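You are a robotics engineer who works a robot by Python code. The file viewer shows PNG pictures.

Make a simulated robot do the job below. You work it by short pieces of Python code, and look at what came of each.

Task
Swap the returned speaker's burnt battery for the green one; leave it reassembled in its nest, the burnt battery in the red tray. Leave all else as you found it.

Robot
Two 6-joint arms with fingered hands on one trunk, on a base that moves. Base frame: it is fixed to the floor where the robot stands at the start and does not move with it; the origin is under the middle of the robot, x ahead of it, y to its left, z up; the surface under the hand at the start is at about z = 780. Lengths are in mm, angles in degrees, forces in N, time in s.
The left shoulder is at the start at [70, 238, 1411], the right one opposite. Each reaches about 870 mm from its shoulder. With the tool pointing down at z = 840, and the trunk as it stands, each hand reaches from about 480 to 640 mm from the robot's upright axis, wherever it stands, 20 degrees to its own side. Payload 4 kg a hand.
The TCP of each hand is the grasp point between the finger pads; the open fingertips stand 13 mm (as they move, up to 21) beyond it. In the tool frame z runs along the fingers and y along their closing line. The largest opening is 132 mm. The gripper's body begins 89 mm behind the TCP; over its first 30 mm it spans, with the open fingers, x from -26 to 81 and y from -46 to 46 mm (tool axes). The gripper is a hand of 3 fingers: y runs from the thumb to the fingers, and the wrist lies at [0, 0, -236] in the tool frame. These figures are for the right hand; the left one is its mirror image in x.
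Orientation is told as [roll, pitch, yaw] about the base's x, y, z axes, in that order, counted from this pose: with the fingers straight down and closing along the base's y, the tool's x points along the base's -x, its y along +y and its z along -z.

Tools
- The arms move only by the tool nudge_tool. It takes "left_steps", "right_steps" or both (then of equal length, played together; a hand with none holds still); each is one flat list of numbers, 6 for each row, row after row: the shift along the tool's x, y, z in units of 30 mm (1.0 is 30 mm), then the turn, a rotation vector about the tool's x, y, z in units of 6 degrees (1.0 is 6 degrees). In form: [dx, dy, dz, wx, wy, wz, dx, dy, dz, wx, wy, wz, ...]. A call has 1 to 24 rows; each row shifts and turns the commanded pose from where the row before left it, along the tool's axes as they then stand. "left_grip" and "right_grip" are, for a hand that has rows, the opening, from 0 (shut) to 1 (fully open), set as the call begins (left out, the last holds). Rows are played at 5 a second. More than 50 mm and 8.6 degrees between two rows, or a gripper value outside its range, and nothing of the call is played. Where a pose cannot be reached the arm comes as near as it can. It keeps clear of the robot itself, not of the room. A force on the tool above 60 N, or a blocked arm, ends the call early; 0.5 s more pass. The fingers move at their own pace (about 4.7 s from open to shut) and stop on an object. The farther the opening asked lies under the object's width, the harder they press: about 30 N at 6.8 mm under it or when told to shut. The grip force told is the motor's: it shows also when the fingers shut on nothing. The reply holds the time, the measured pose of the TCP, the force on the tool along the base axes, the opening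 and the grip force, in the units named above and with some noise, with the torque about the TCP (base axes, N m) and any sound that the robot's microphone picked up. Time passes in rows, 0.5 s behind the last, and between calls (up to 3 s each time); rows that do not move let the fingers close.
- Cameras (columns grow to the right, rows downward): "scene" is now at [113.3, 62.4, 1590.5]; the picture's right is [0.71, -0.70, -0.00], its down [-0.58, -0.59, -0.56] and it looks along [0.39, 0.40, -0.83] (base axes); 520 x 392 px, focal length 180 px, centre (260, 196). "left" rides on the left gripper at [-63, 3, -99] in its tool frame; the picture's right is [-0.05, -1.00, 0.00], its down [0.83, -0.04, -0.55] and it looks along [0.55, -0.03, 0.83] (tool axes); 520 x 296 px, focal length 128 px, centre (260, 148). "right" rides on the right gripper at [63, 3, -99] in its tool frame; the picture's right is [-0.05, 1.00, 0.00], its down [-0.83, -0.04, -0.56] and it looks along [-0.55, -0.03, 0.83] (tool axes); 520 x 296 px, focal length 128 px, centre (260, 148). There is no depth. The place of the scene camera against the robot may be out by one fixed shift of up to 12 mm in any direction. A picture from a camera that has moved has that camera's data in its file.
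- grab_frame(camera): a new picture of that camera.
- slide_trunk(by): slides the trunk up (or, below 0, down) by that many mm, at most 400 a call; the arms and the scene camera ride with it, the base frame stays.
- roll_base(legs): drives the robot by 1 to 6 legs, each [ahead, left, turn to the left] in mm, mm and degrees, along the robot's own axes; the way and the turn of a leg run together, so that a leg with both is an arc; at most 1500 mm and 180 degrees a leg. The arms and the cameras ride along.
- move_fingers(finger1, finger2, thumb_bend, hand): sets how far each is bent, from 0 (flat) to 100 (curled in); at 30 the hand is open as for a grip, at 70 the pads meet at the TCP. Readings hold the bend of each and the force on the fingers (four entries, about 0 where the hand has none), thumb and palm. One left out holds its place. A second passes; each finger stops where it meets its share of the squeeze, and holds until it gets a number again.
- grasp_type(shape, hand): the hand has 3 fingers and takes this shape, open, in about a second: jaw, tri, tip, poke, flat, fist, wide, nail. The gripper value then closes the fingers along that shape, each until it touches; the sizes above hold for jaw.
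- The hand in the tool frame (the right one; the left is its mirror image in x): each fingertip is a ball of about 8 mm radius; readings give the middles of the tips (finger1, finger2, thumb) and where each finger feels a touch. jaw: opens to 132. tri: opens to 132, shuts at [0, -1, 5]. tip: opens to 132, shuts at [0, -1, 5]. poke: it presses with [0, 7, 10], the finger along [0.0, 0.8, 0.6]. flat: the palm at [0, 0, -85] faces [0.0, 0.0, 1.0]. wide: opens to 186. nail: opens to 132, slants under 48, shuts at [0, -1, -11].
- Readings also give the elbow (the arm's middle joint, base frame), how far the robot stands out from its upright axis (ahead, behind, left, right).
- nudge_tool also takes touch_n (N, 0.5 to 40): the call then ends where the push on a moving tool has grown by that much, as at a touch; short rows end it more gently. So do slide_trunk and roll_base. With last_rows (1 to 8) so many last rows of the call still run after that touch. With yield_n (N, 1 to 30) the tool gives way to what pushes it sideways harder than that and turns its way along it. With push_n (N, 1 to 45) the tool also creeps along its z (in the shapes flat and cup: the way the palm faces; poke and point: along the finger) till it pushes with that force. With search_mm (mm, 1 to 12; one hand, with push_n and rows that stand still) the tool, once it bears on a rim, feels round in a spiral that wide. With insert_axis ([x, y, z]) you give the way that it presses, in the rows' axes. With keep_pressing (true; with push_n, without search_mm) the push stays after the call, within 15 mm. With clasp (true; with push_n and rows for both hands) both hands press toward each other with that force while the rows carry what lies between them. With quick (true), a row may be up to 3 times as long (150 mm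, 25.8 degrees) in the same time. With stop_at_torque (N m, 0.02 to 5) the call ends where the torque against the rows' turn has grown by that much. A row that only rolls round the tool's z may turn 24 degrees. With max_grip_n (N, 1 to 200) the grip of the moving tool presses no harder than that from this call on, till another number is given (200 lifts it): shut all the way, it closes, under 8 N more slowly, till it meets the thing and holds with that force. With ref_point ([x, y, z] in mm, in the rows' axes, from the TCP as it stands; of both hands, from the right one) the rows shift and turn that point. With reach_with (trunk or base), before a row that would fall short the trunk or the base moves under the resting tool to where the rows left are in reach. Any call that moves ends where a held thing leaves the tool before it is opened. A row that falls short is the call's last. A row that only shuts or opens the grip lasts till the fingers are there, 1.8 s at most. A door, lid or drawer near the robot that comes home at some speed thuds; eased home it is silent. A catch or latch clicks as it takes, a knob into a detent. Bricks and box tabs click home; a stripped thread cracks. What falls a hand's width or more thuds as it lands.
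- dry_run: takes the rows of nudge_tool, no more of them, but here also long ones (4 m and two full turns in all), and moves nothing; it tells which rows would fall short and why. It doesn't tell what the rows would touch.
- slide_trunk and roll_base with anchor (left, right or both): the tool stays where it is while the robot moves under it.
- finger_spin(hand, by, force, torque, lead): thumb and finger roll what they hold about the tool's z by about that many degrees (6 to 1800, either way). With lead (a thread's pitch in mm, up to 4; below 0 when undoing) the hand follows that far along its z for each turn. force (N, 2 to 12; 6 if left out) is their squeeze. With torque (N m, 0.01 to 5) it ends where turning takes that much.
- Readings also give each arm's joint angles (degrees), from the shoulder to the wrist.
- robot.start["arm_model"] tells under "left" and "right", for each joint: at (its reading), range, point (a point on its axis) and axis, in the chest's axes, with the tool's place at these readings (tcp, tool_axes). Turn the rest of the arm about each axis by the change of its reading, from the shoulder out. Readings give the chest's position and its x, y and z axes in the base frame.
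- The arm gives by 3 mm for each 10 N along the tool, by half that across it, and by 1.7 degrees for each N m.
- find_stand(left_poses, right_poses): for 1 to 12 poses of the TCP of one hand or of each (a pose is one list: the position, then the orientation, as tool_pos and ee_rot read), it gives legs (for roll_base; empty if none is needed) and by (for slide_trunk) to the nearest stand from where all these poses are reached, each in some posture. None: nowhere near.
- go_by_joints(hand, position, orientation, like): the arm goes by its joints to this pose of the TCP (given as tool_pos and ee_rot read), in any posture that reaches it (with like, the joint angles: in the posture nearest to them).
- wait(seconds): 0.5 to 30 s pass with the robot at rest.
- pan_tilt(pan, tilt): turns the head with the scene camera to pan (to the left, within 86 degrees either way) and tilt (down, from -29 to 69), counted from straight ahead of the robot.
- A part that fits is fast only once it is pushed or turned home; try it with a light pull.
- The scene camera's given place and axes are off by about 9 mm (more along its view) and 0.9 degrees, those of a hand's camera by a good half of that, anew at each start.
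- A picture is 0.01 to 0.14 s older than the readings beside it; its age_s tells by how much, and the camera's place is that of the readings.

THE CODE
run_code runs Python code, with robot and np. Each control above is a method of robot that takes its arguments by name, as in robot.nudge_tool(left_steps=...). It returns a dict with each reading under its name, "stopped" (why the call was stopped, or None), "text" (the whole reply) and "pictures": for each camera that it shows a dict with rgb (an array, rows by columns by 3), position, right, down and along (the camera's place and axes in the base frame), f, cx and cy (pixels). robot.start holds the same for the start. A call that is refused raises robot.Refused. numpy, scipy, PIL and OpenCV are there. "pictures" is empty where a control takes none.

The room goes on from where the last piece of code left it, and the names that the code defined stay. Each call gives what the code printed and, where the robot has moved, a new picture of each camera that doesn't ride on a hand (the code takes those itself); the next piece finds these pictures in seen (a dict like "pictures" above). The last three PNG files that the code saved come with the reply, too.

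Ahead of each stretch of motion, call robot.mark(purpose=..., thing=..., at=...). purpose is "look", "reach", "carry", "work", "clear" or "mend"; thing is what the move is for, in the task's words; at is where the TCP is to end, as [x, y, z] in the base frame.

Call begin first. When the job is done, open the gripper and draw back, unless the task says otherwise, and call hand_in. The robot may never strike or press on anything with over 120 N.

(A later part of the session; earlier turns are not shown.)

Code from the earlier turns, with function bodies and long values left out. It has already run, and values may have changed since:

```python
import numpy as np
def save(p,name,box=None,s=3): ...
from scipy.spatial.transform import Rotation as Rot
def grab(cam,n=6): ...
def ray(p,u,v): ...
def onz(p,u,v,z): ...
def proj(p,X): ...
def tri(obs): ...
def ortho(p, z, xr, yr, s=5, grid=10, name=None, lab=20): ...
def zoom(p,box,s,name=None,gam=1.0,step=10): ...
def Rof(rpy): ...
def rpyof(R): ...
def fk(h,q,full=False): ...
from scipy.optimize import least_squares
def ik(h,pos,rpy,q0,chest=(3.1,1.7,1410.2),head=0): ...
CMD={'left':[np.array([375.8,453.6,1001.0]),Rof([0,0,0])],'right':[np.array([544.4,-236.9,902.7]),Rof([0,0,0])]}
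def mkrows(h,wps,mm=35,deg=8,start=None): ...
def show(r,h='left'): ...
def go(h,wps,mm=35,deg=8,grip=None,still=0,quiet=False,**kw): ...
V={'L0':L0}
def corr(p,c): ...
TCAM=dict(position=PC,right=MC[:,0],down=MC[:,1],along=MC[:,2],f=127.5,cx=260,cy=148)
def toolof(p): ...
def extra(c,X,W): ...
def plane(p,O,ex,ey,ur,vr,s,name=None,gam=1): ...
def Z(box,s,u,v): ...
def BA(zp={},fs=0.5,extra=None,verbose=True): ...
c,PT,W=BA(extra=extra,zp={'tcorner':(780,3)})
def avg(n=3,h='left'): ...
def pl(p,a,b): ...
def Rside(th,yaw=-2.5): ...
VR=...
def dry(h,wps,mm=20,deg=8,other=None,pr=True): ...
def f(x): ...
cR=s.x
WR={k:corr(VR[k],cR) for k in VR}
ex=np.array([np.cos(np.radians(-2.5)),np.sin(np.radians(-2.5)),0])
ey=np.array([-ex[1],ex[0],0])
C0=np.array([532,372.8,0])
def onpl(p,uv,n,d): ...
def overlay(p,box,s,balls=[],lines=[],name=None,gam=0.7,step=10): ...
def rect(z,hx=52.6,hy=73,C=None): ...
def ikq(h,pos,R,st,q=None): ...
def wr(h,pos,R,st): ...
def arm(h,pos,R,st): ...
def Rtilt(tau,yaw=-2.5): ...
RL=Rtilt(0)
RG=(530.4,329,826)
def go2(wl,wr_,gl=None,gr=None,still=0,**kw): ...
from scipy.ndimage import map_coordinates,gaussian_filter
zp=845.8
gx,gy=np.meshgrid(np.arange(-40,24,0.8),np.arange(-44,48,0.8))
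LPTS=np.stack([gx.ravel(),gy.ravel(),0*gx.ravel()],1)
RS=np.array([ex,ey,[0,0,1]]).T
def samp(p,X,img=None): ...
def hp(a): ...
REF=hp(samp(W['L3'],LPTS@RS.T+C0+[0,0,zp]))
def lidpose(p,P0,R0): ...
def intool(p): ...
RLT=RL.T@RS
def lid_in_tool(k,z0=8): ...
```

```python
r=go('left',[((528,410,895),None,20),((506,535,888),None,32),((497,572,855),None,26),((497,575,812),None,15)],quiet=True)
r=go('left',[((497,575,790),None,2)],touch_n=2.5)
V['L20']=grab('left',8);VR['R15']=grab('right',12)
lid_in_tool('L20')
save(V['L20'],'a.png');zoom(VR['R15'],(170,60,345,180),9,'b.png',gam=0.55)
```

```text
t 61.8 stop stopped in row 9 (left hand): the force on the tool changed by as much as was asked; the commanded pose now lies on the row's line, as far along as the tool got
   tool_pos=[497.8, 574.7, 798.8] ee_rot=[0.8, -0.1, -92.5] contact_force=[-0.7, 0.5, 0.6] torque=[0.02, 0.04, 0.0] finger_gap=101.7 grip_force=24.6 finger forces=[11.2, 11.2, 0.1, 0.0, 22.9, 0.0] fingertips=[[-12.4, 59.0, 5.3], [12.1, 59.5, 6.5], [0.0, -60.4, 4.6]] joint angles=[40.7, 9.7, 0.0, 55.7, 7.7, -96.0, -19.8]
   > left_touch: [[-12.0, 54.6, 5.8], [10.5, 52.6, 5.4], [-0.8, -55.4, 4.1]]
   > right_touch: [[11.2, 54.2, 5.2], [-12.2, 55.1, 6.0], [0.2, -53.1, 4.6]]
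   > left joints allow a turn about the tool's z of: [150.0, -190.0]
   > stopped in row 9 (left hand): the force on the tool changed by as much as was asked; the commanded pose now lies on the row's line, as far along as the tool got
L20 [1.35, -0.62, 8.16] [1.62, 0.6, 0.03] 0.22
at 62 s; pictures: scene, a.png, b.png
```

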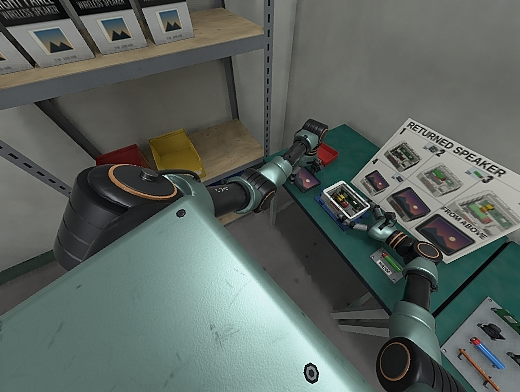

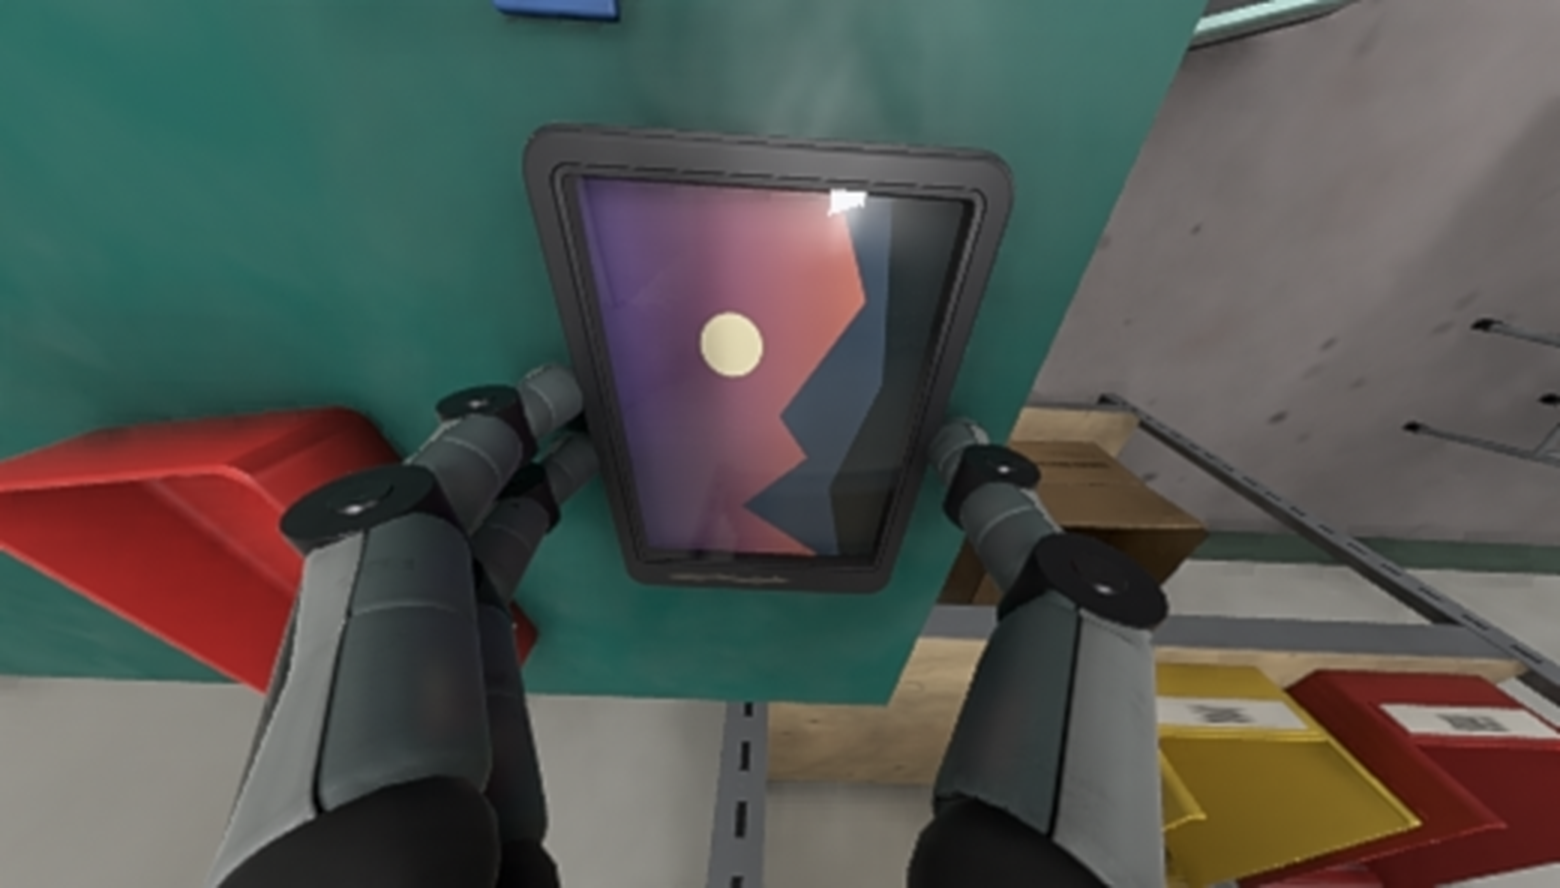

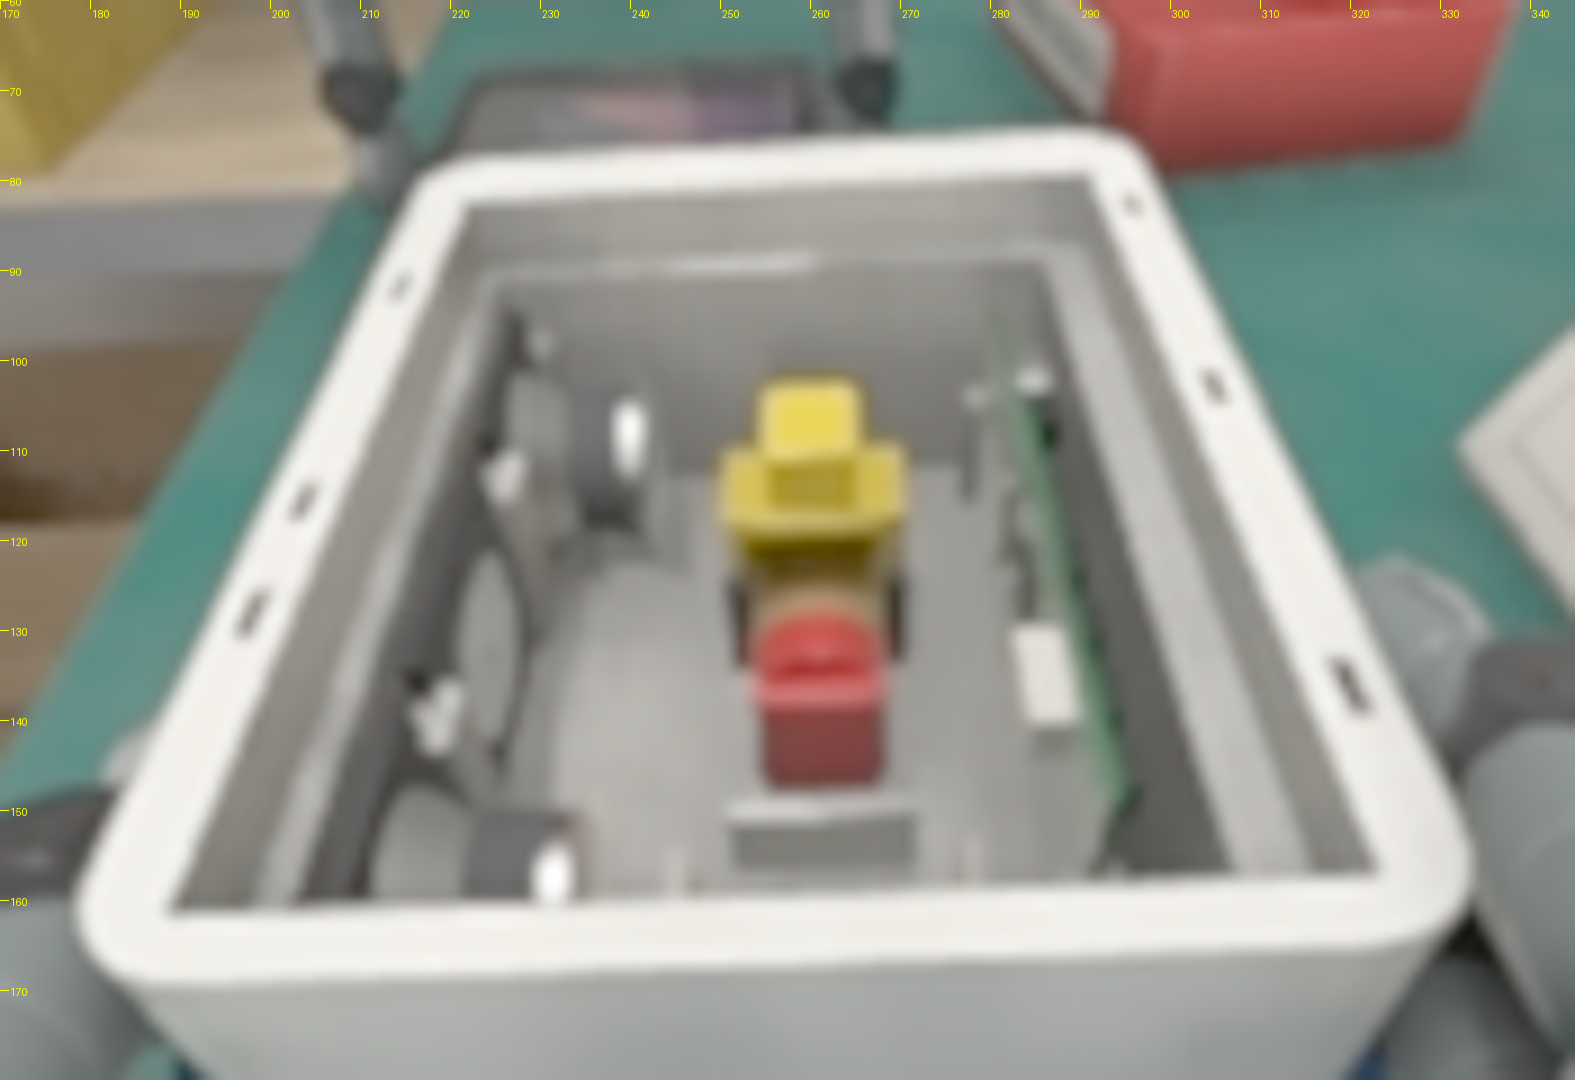

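```python
PARK=[CMD['left'][0].copy(),CMD['left'][1].copy()]
robot.mark(purpose='clear',thing="returned speaker's lid",at=[500,560,860])
r=go('left',[],still=2,grip=124/132)
V['L21']=grab('left',8);lid_in_tool('L21')
print(toolof(V['L21'])[0],rpyof(toolof(V['L21'])[1]))
r=go('left',[((497.8,574.7,820),None,11),((510,520,890),RL,28)])
V['L22']=grab('left',8)
robot.mark(purpose='reach',thing="yellow battery clip",at=[536,395,832])
r=robot.grasp_type(shape='tip',hand='left');show(r)
WR['R15']=corr(VR['R15'],cR)
for z in (825,830,835,840): print(z,[onz(WR['R15'],*Z((170,60),9,*uv),z) for uv in [(762,381),(858,379),(762,462),(862,458)]])
save(grab('left',4),'a.png')
```

```text
t 63.1 stop None
   tool_pos=[497.8, 574.6, 798.5] ee_rot=[0.8, -0.1, -92.5] contact_force=[0.6, 0.9, 0.2] torque=[0.01, 0.02, -0.02] finger_gap=124.6 grip_force=0.1 finger forces=[0.1, 0.0, 0.0, 0.0, 0.1, 0.0] fingertips=[[-12.7, 69.5, 6.4], [12.2, 69.6, 4.3], [0.2, -72.1, 4.3]] joint angles=[40.6, 9.8, 0.0, 55.8, 7.8, -95.9, -19.8]
   > left_mean force: [0.09, -0.14, 0.12]
   > right_mean force: [-1.63, -0.22, 2.32]
   > right_touch: [[12.2, 55.5, 5.6], [-11.7, 55.4, 5.5], [0.1, -52.9, 3.7]]
   > left joints allow a turn about the tool's z of: [150.0, -190.0]
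L21 [1.41, -0.68, 7.88] [1.6, 0.62, 0.01] 0.22
[496. 575. 799.] [  0.9  -0.1 -92.5]
t 64.8 stop None
   tool_pos=[509.0, 521.2, 890.1] ee_rot=[0.2, -0.2, -92.6] contact_force=[0.6, 0.2, 1.3] torque=[0.05, -0.02, -0.02] finger_gap=124.8 grip_force=0.0 finger forces=[0.0, 0.0, 0.0, 0.1, 0.1, 0.0] fingertips=[[-12.7, 69.5, 6.4], [12.2, 69.6, 4.3], [0.2, -72.1, 4.3]] joint angles=[43.8, 4.2, 0.0, 67.9, 3.5, -111.5, -15.9]
   > right_touch: [[12.5, 55.4, 6.5], [-12.3, 55.1, 5.5], [0.4, -53.3, 3.6]]
   > left joints allow a turn about the tool's z of: [150.0, -180.0]
t 65.7 stop None
   tool_pos=[509.1, 521.5, 889.6] ee_rot=[0.1, -0.3, -92.6] contact_force=[-0.4, -0.2, -0.4] torque=[0.0, -0.01, -0.03] finger_gap=131.6 grip_force=0.2 finger forces=[0.1, 0.1, 0.0, 0.1, 0.0, 0.0] fingertips=[[-12.0, 73.9, 6.7], [12.4, 74.3, 5.4], [-0.3, -75.4, 4.3]] joint angles=[43.8, 4.2, 0.0, 67.8, 3.6, -111.4, -15.9]
   > right_touch: [[12.1, 55.4, 6.2], [-12.1, 55.3, 6.1], [0.2, -53.0, 3.8]]
825 [array([530.5, 418.1, 825. ]), array([545.1, 416.8, 825. ]), array([529.8, 396.5, 825. ]), array([543.9, 395.8, 825. ])]
830 [array([530.6, 409.4, 830. ]), array([544.4, 408.2, 830. ]), array([530. , 388.9, 830. ]), array([543.3, 388.3, 830. ])]
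835 [array([530.7, 400.6, 835. ]), array([543.8, 399.5, 835. ]), array([530.1, 381.4, 835. ]), array([542.7, 380.8, 835. ])]
840 [array([530.8, 391.9, 840. ]), array([543.1, 390.8, 840. ]), array([530.2, 373.8, 840. ]), array([542.1, 373.2, 840. ])]
at 66 s; pictures: scene, a.png
```

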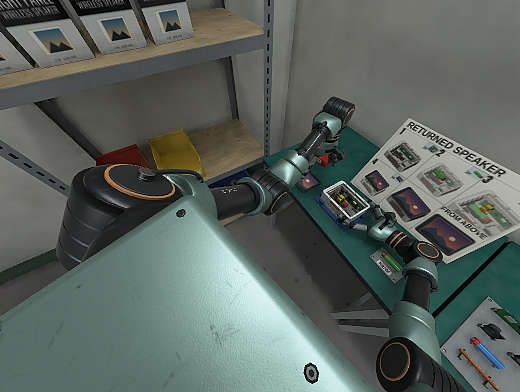

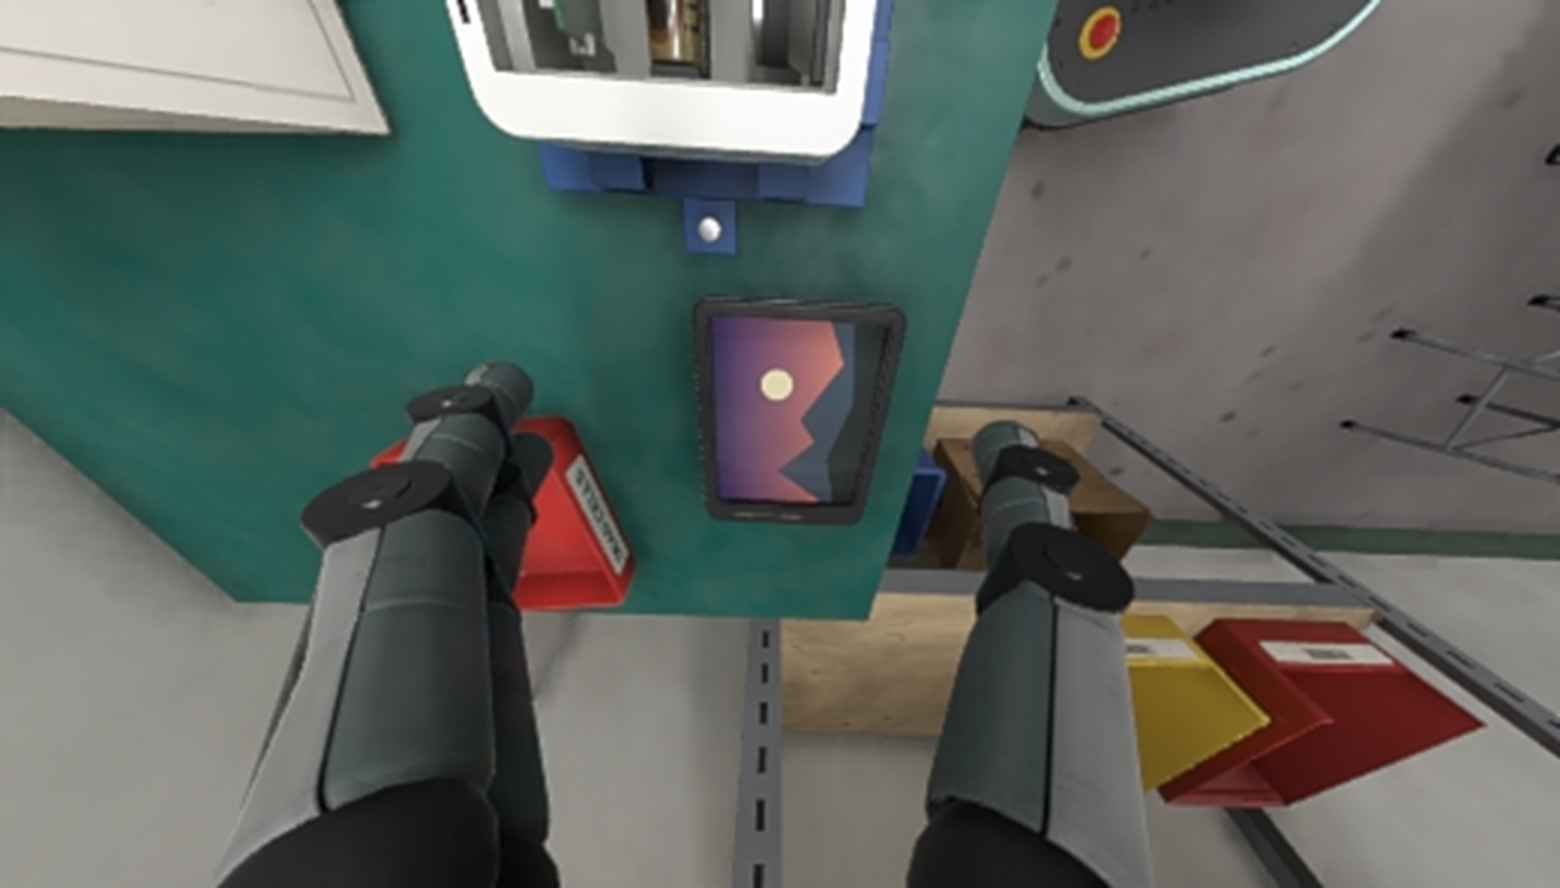

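```python
r=go('left',[((530,432,880),None,25)],grip=75/132,still=2)
V['L23']=grab('left',10)
r=go('left',[((537,394,868),None,12)],grip=40/132,still=4)
V['L24']=grab('left',10);VR['R16']=grab('right',8)
zoom(V['L23'],(160,0,340,140),8,'a.png',gam=0.6);zoom(V['L24'],(160,0,350,200),7,'b.png',gam=0.6);zoom(VR['R16'],(170,0,345,170),7,'c.png',gam=0.6)
```

```text
t 67.3 stop None
   tool_pos=[528.0, 432.5, 880.7] ee_rot=[0.1, -0.3, -92.6] contact_force=[-0.4, 0.8, 0.4] torque=[0.03, -0.01, 0.0] finger_gap=68.1 grip_force=0.1 finger forces=[0.1, 0.0, 0.0, 0.1, 0.0, 0.1] fingertips=[[-11.9, 40.5, 5.4], [12.8, 41.0, 5.4], [0.6, -42.8, 4.1]] joint angles=[43.8, -6.8, 0.0, 65.7, -4.9, -109.4, -11.3]
   > left_mean force: [0.06, 0.06, -0.14]
   > right_mean force: [-1.62, 0.43, 2.33]
   > right_touch: [[11.9, 54.1, 6.3], [-11.5, 54.5, 5.6], [0.2, -53.0, 4.2]]
   > left joints allow a turn about the tool's z of: [160.0, -180.0]
t 69.0 stop None
   tool_pos=[536.7, 394.0, 868.6] ee_rot=[0.1, -0.3, -92.6] contact_force=[0.6, -0.7, 0.2] torque=[0.0, 0.0, 0.02] finger_gap=39.6 grip_force=0.0 finger forces=[0.0, 0.0, 0.0, 0.1, 0.0, 0.0] fingertips=[[-11.4, 27.6, 5.5], [11.8, 27.5, 5.0], [0.3, -29.1, 4.8]] joint angles=[43.8, -11.2, 0.0, 62.8, -8.2, -106.7, -8.9]
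   > left_mean force: [0.43, 0.16, -0.18]
   > right_mean force: [-1.65, 0.6, 2.19]
   > right_touch: [[11.7, 55.1, 6.0], [-12.2, 55.5, 6.0], [-0.4, -52.8, 4.8]]
   > left joints allow a turn about the tool's z of: [160.0, -180.0]
at 69 s; pictures: scene, a.png, b.png, c.png
```

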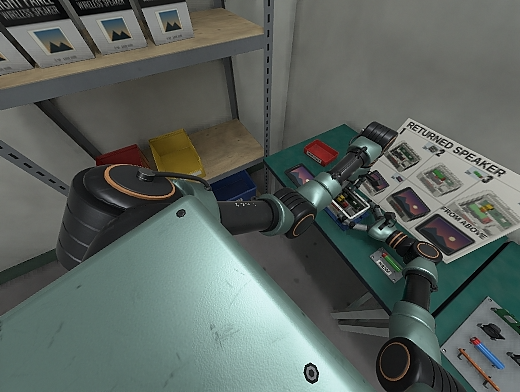

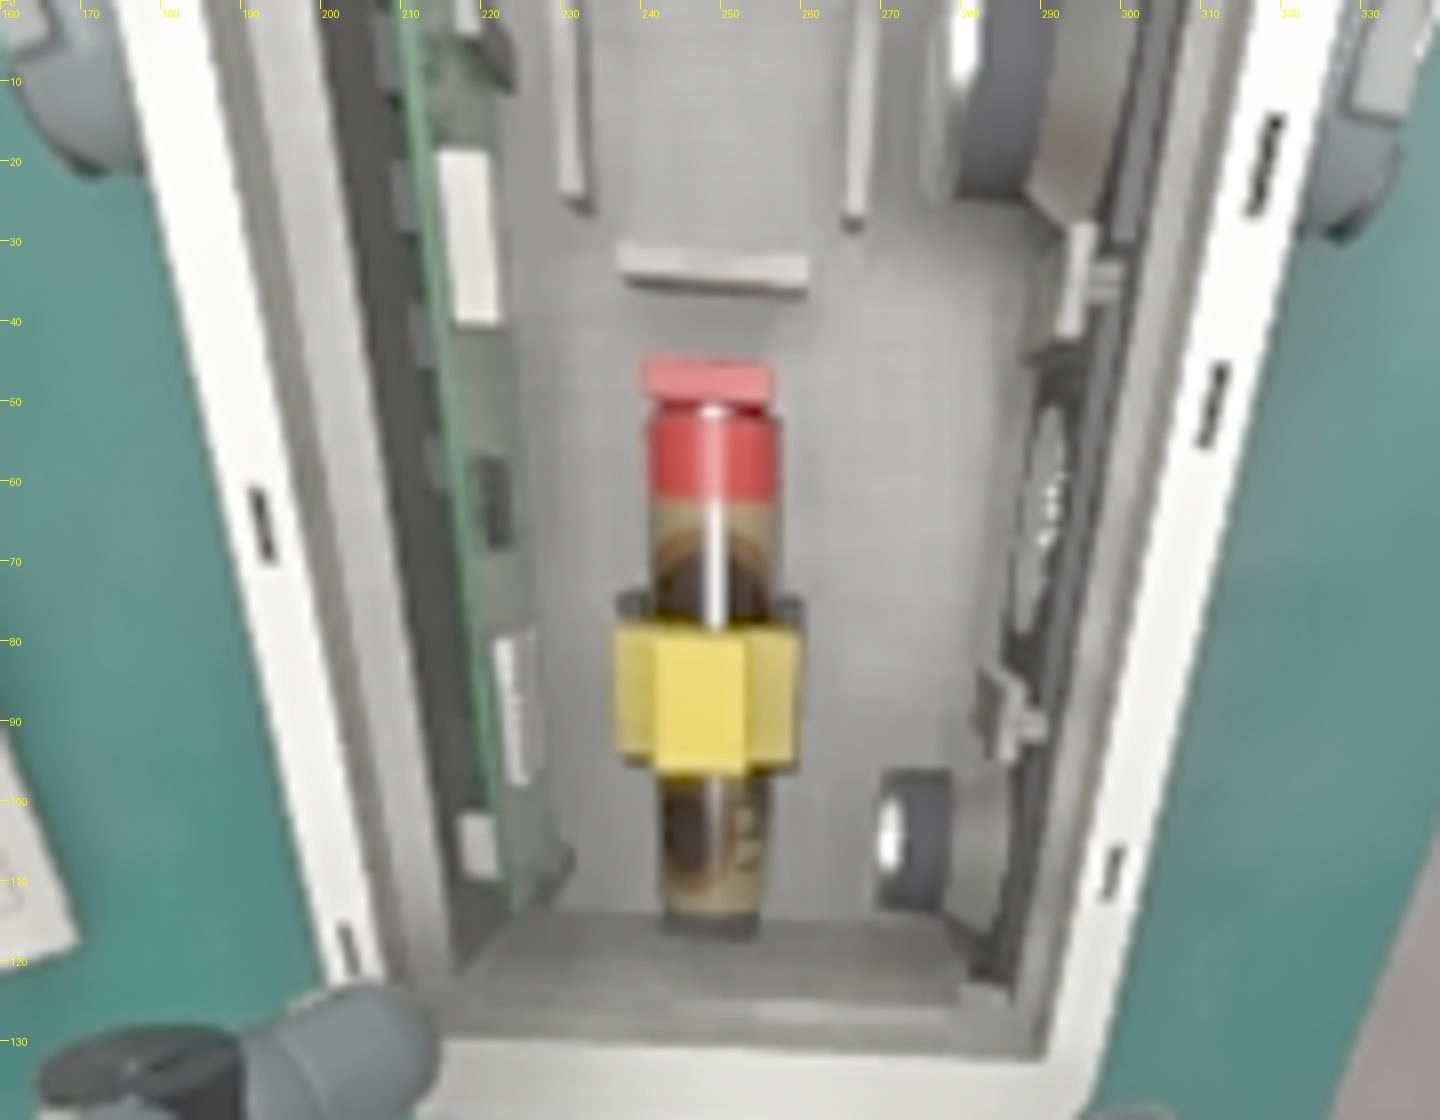

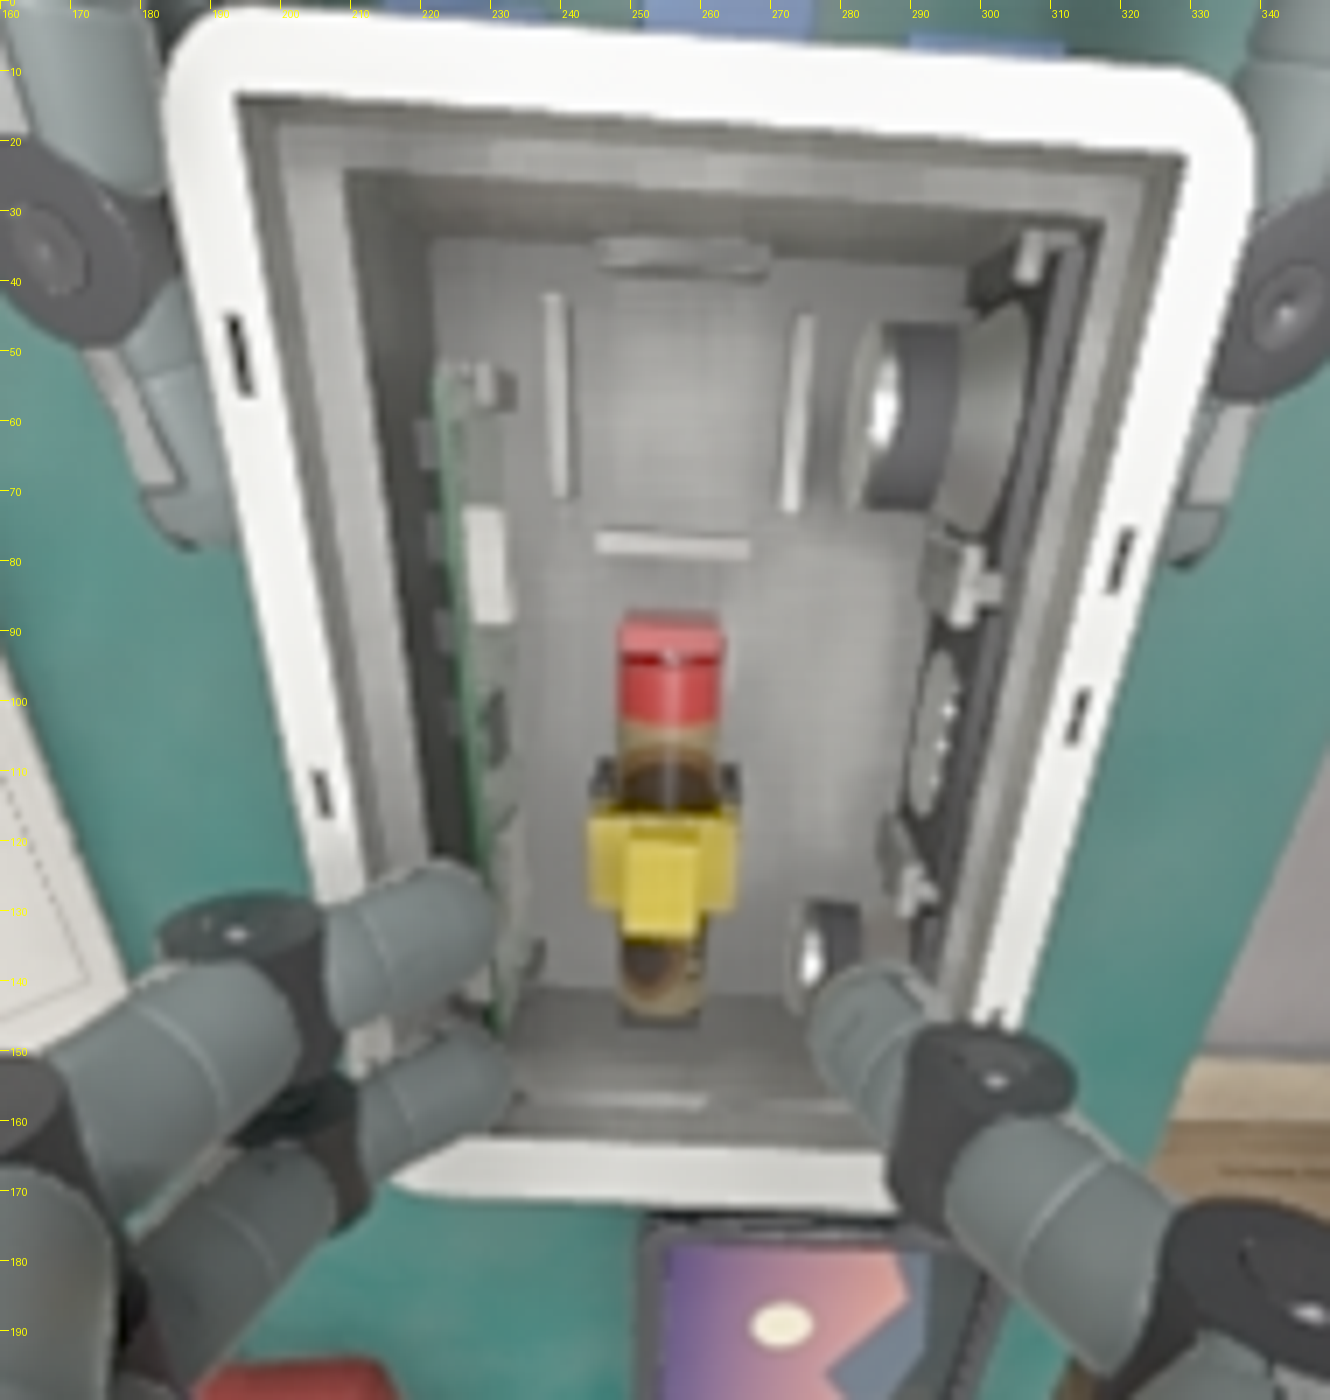

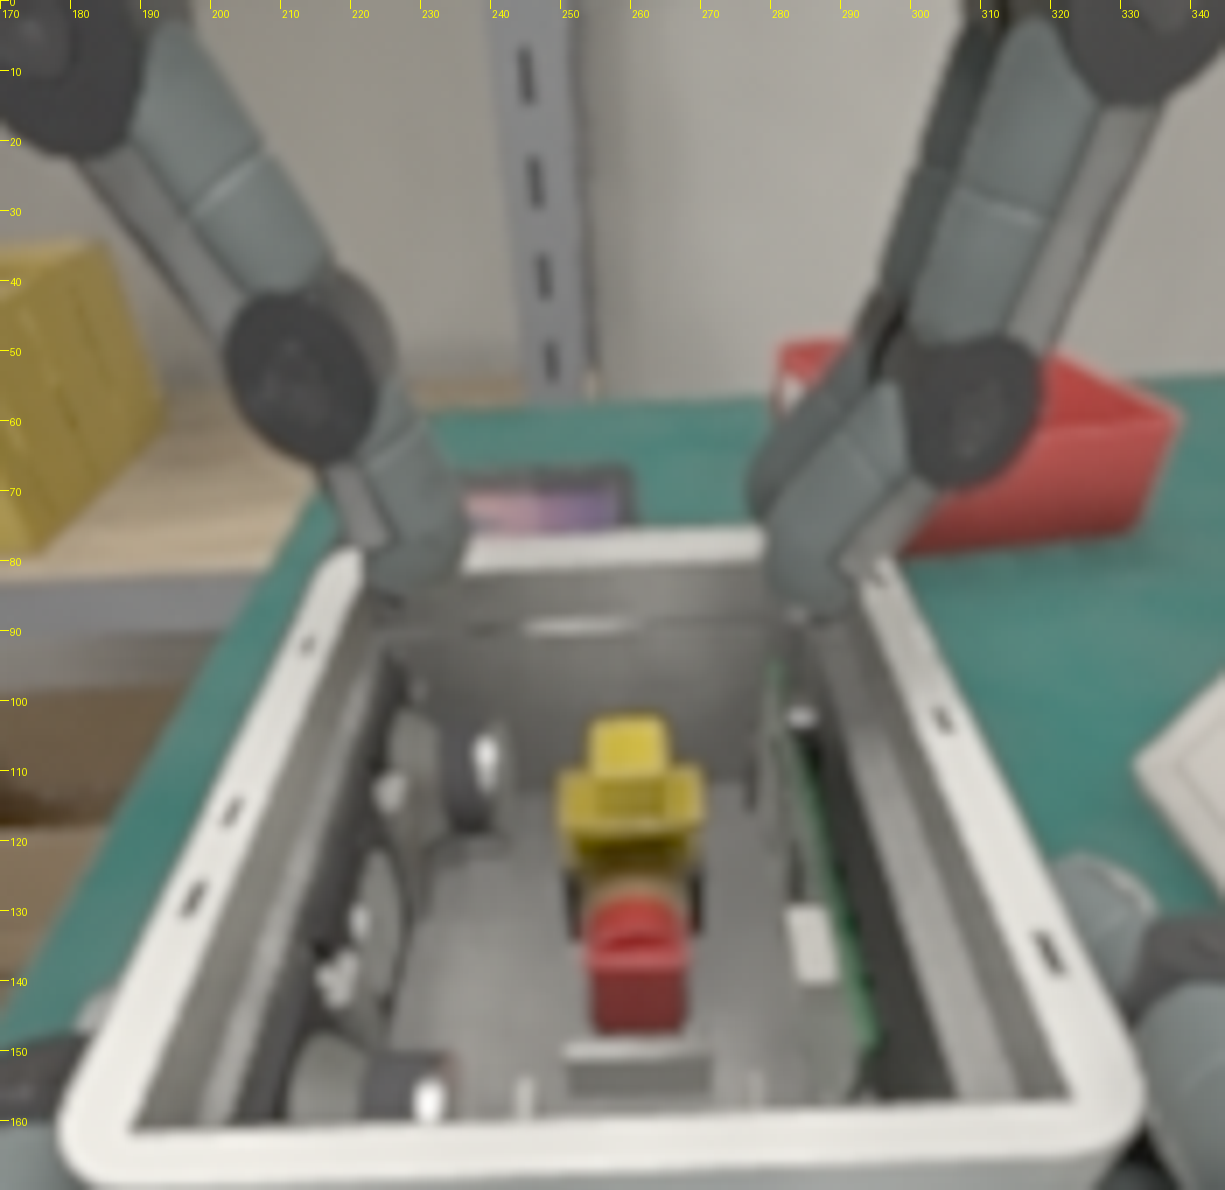

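```python
W['L23']=corr(V['L23'],c);W['L24']=corr(V['L24'],c)
A=lambda u,v:Z((160,0),8,u,v);B=lambda u,v:Z((160,0),7,u,v);Cc=lambda u,v:Z((170,60),9,u,v)
O2={
'tabFR':{'L23':A(654,639),'L24':B(626,841),'R15':Cc(862,458)},
'tabNR':{'L23':A(748,641),'L24':B(701,843),'R15':Cc(762,462)},
'tabFL':{'L23':A(657,773),'L24':B(624,936),'R15':Cc(858,379)},
'tabNL':{'L23':A(745,777),'L24':B(698,940),'R15':Cc(762,381)},
'shFR':{'L23':A(613,624),'L24':B(588,813),'R15':Cc(908,517)},
'shNR':{'L23':A(803,631),'L24':B(740,817),'R15':Cc(718,523)},
'shFL':{'L23':A(619,754),'L24':B(592,907),'R15':Cc(904,441)},
'shNL':{'L23':A(795,762),'L24':B(734,912),'R15':Cc(721,446)},
'redFR':{'L23':A(643,358),'L24':B(618,622),'R15':Cc(888,700)},
'redNR':{'L23':A(775,364),'L24':B(724,626),'R15':Cc(751,704)},
'redFL':{'L23':A(644,398),'L24':B(618,648)},
'redNL':{'L23':A(773,403),'L24':B(723,652)},
'band':{'L23':A(714,501),'L24':B(671,726)},
'batend':{'L23':A(711,916),'L24':B(660,1016)},
'ribF':{'L23':A(617,257),'L24':B(595,542),'R15':Cc(917,806)},
'ribN':{'L23':A(809,270),'L24':B(750,549),'R15':Cc(729,812)},
'rimFR':{'L24':B(233,92),'R15':Cc(1383,874)},
'rimNR':{'L24':B(1188,155),'R15':Cc(164,915)},
'rimNL':{'L23':A(1045,1062),'R15':Cc(466,204)},
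'h1':{'L23':A(1266,165),'L24':B(1122,560),'R15':Cc(251,613)},
'h2':{'L23':A(1213,406),'L24':B(1078,717),'R15':Cc(303,501)},
'h3':{'L23':A(262,525),'L24':B(322,794),'R15':Cc(1213,385)},
'h4':{'L24':B(239,355),'R15':Cc(1349,686)},
'h5':{'L23':A(1113,872),'R15':Cc(399,287)},
'floorFR':{'L24':B(431,237)},
'conn':{'L23':A(487,151),'L24':B(502,509),'R15':Cc(1030,724)},
}
O2.pop('floorFR')
VV={'L23':W['L23'],'L24':W['L24'],'R15':WR['R15']};names=list(O2)
X0=np.array([tri([(VV[k],*uv) for k,uv in O2[n].items()])[0] for n in names])
def un(x): return {k:corr(VV[k],np.r_[x[6*i:6*i+6],0]) for i,k in enumerate(VV)},x[18:].reshape(-1,3)
def f(x):
    Wv,X=un(x)
    return np.concatenate([(proj(Wv[k],X[i])-uv)/0.3 for i,n in enumerate(names) for k,uv in O2[n].items()]+[x[:18]/np.array([.12]*3+[.6]*3+[.12]*3+[.6]*3+[.5]*3+[2]*3)])
s=least_squares(f,np.r_[np.zeros(18),X0.ravel()],loss='soft_l1');Wv,X=un(s.x);print(s.cost,s.x[:18].reshape(3,6))
P2=dict(zip(names,X))
for n in names: print(n,P2[n],'local',RS.T@(P2[n]-C0))
```

```text
12.970954208351829 [[-0.   0.   0.   0.2  0.1 -0.1]
 [ 0.  -0.   0.  -0.2 -0.2  0. ]
 [-0.1 -0.  -0.1 -0.1 -0.5  1.2]]
tabFR [542.  382.9 833.6] local [  9.6  10.5 833.6]
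tabNR [530.1 383.  833.9] local [ -2.3  10.2 833.9]
tabFL [542.7 398.3 835.6] local [  9.6  26.  835.6]
tabNL [530.7 398.7 836. ] local [ -2.5  25.8 836. ]
shFR [548.5 381.9 824.7] local [ 16.1   9.8 824.7]
shNR [523.5 382.5 825.2] local [ -8.9   9.3 825.2]
shFL [549.  397.8 826. ] local [ 15.9  25.7 826. ]
shNL [524.3 398.5 826.5] local [ -8.8  25.3 826.5]
redFR [543.  354.1 818.9] local [ 11.8 -18.2 818.9]
redNR [526.9 354.6 819.2] local [ -4.3 -18.4 819.2]
redFL [543.2 357.9 817.8] local [ 11.8 -14.4 817.8]
redNL [527.1 358.3 818.2] local [ -4.2 -14.7 818.2]
band [534.8 368.5 821.9] local [  3.   -4.2 821.9]
batend [537.6 421.9 822.4] local [  3.4  49.3 822.4]
ribF [546.3 343.9 811.1] local [ 15.5 -28.3 811.1]
ribN [523.  344.9 811. ] local [ -7.8 -28.3 811. ]
rimFR [574.3 304.5 847.6] local [ 45.3 -66.4 847.6]
rimNR [483.7 308.4 847.4] local [-45.4 -66.4 847.4]
rimNL [488.7 434.6 846.5] local [-46.   59.8 846.5]
h1 [481.2 342.9 847.6] local [-49.4 -32.1 847.6]
h2 [482.1 360.5 847.7] local [-49.3 -14.5 847.7]
h3 [581.  371.  847.9] local [ 49.    0.4 847.9]
h4 [579.2 324.1 847.4] local [ 49.2 -46.6 847.4]
h5 [484.  407.4 847.6] local [-49.5  32.4 847.6]
conn [556.5 338.6 829.8] local [ 25.9 -33.1 829.8]
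at 69 s; pictures: none, as the robot has not moved
```

```python
tc=corr(TCAM,c)
def onx(p,uv,x):
    d=ray(p,*uv);return p['position']+d*(x-p['position'][0])/d[0]
for xx in (-20,-22):
  print('x',xx)
  print(' tip40 f1 dip',onx(tc,B(237,930),xx),'thumb dip',onx(tc,B(995,1075),xx+12),'thumb pip',onx(tc,B(1275,1290),xx+10))
  print(' jaw132 f1 dip',onx(tc,Z((130,105),6,108,178),xx),'pip',onx(tc,(372/3,503/3),xx-2),'thumb dip',onx(tc,Z((130,105),6,1305,312),xx+12),'pip',onx(tc,Z((130,105),6,1358,505),xx+10))
  print(' jaw107 f1 dip',onx(tc,Z((130,0),6,165,805),xx),'thumb dip',onx(tc,Z((130,0),6,1228,935),xx+12))
overlay(Wv['L23'],(195,35,310,135),13,name='a.png',gam=0.8,step=5)
overlay(Wv['R15'],(205,85,310,165),14,name='b.png',gam=0.55,step=5)
save(V['L24'],'c.png')
```

```text
x -20
 tip40 f1 dip [-20.   42.2 -13.8] thumb dip [ -8.  -37.5 -17.2] thumb pip [-10.  -50.9 -47.8]
 jaw132 f1 dip [-20.   70.3 -19.2] pip [-22.   55.7 -52.9] thumb dip [ -8.  -71.4 -19.3] pip [-10.  -56.9 -50.8]
 jaw107 f1 dip [-20.   64.8 -17.9] thumb dip [ -8.  -62.  -18.5]
x -22
 tip40 f1 dip [-22.   40.1 -17.6] thumb dip [-10.  -36.3 -20. ] thumb pip [-12.  -49.1 -49.5]
 jaw132 f1 dip [-22.   66.9 -22.6] pip [-24.   52.9 -55. ] thumb dip [-10.  -68.9 -22. ] pip [-12.  -54.9 -52.5]
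 jaw107 f1 dip [-22.   61.7 -21.5] thumb dip [-10.  -59.9 -21.2]
at 69 s; pictures: a.png, b.png, c.png
```

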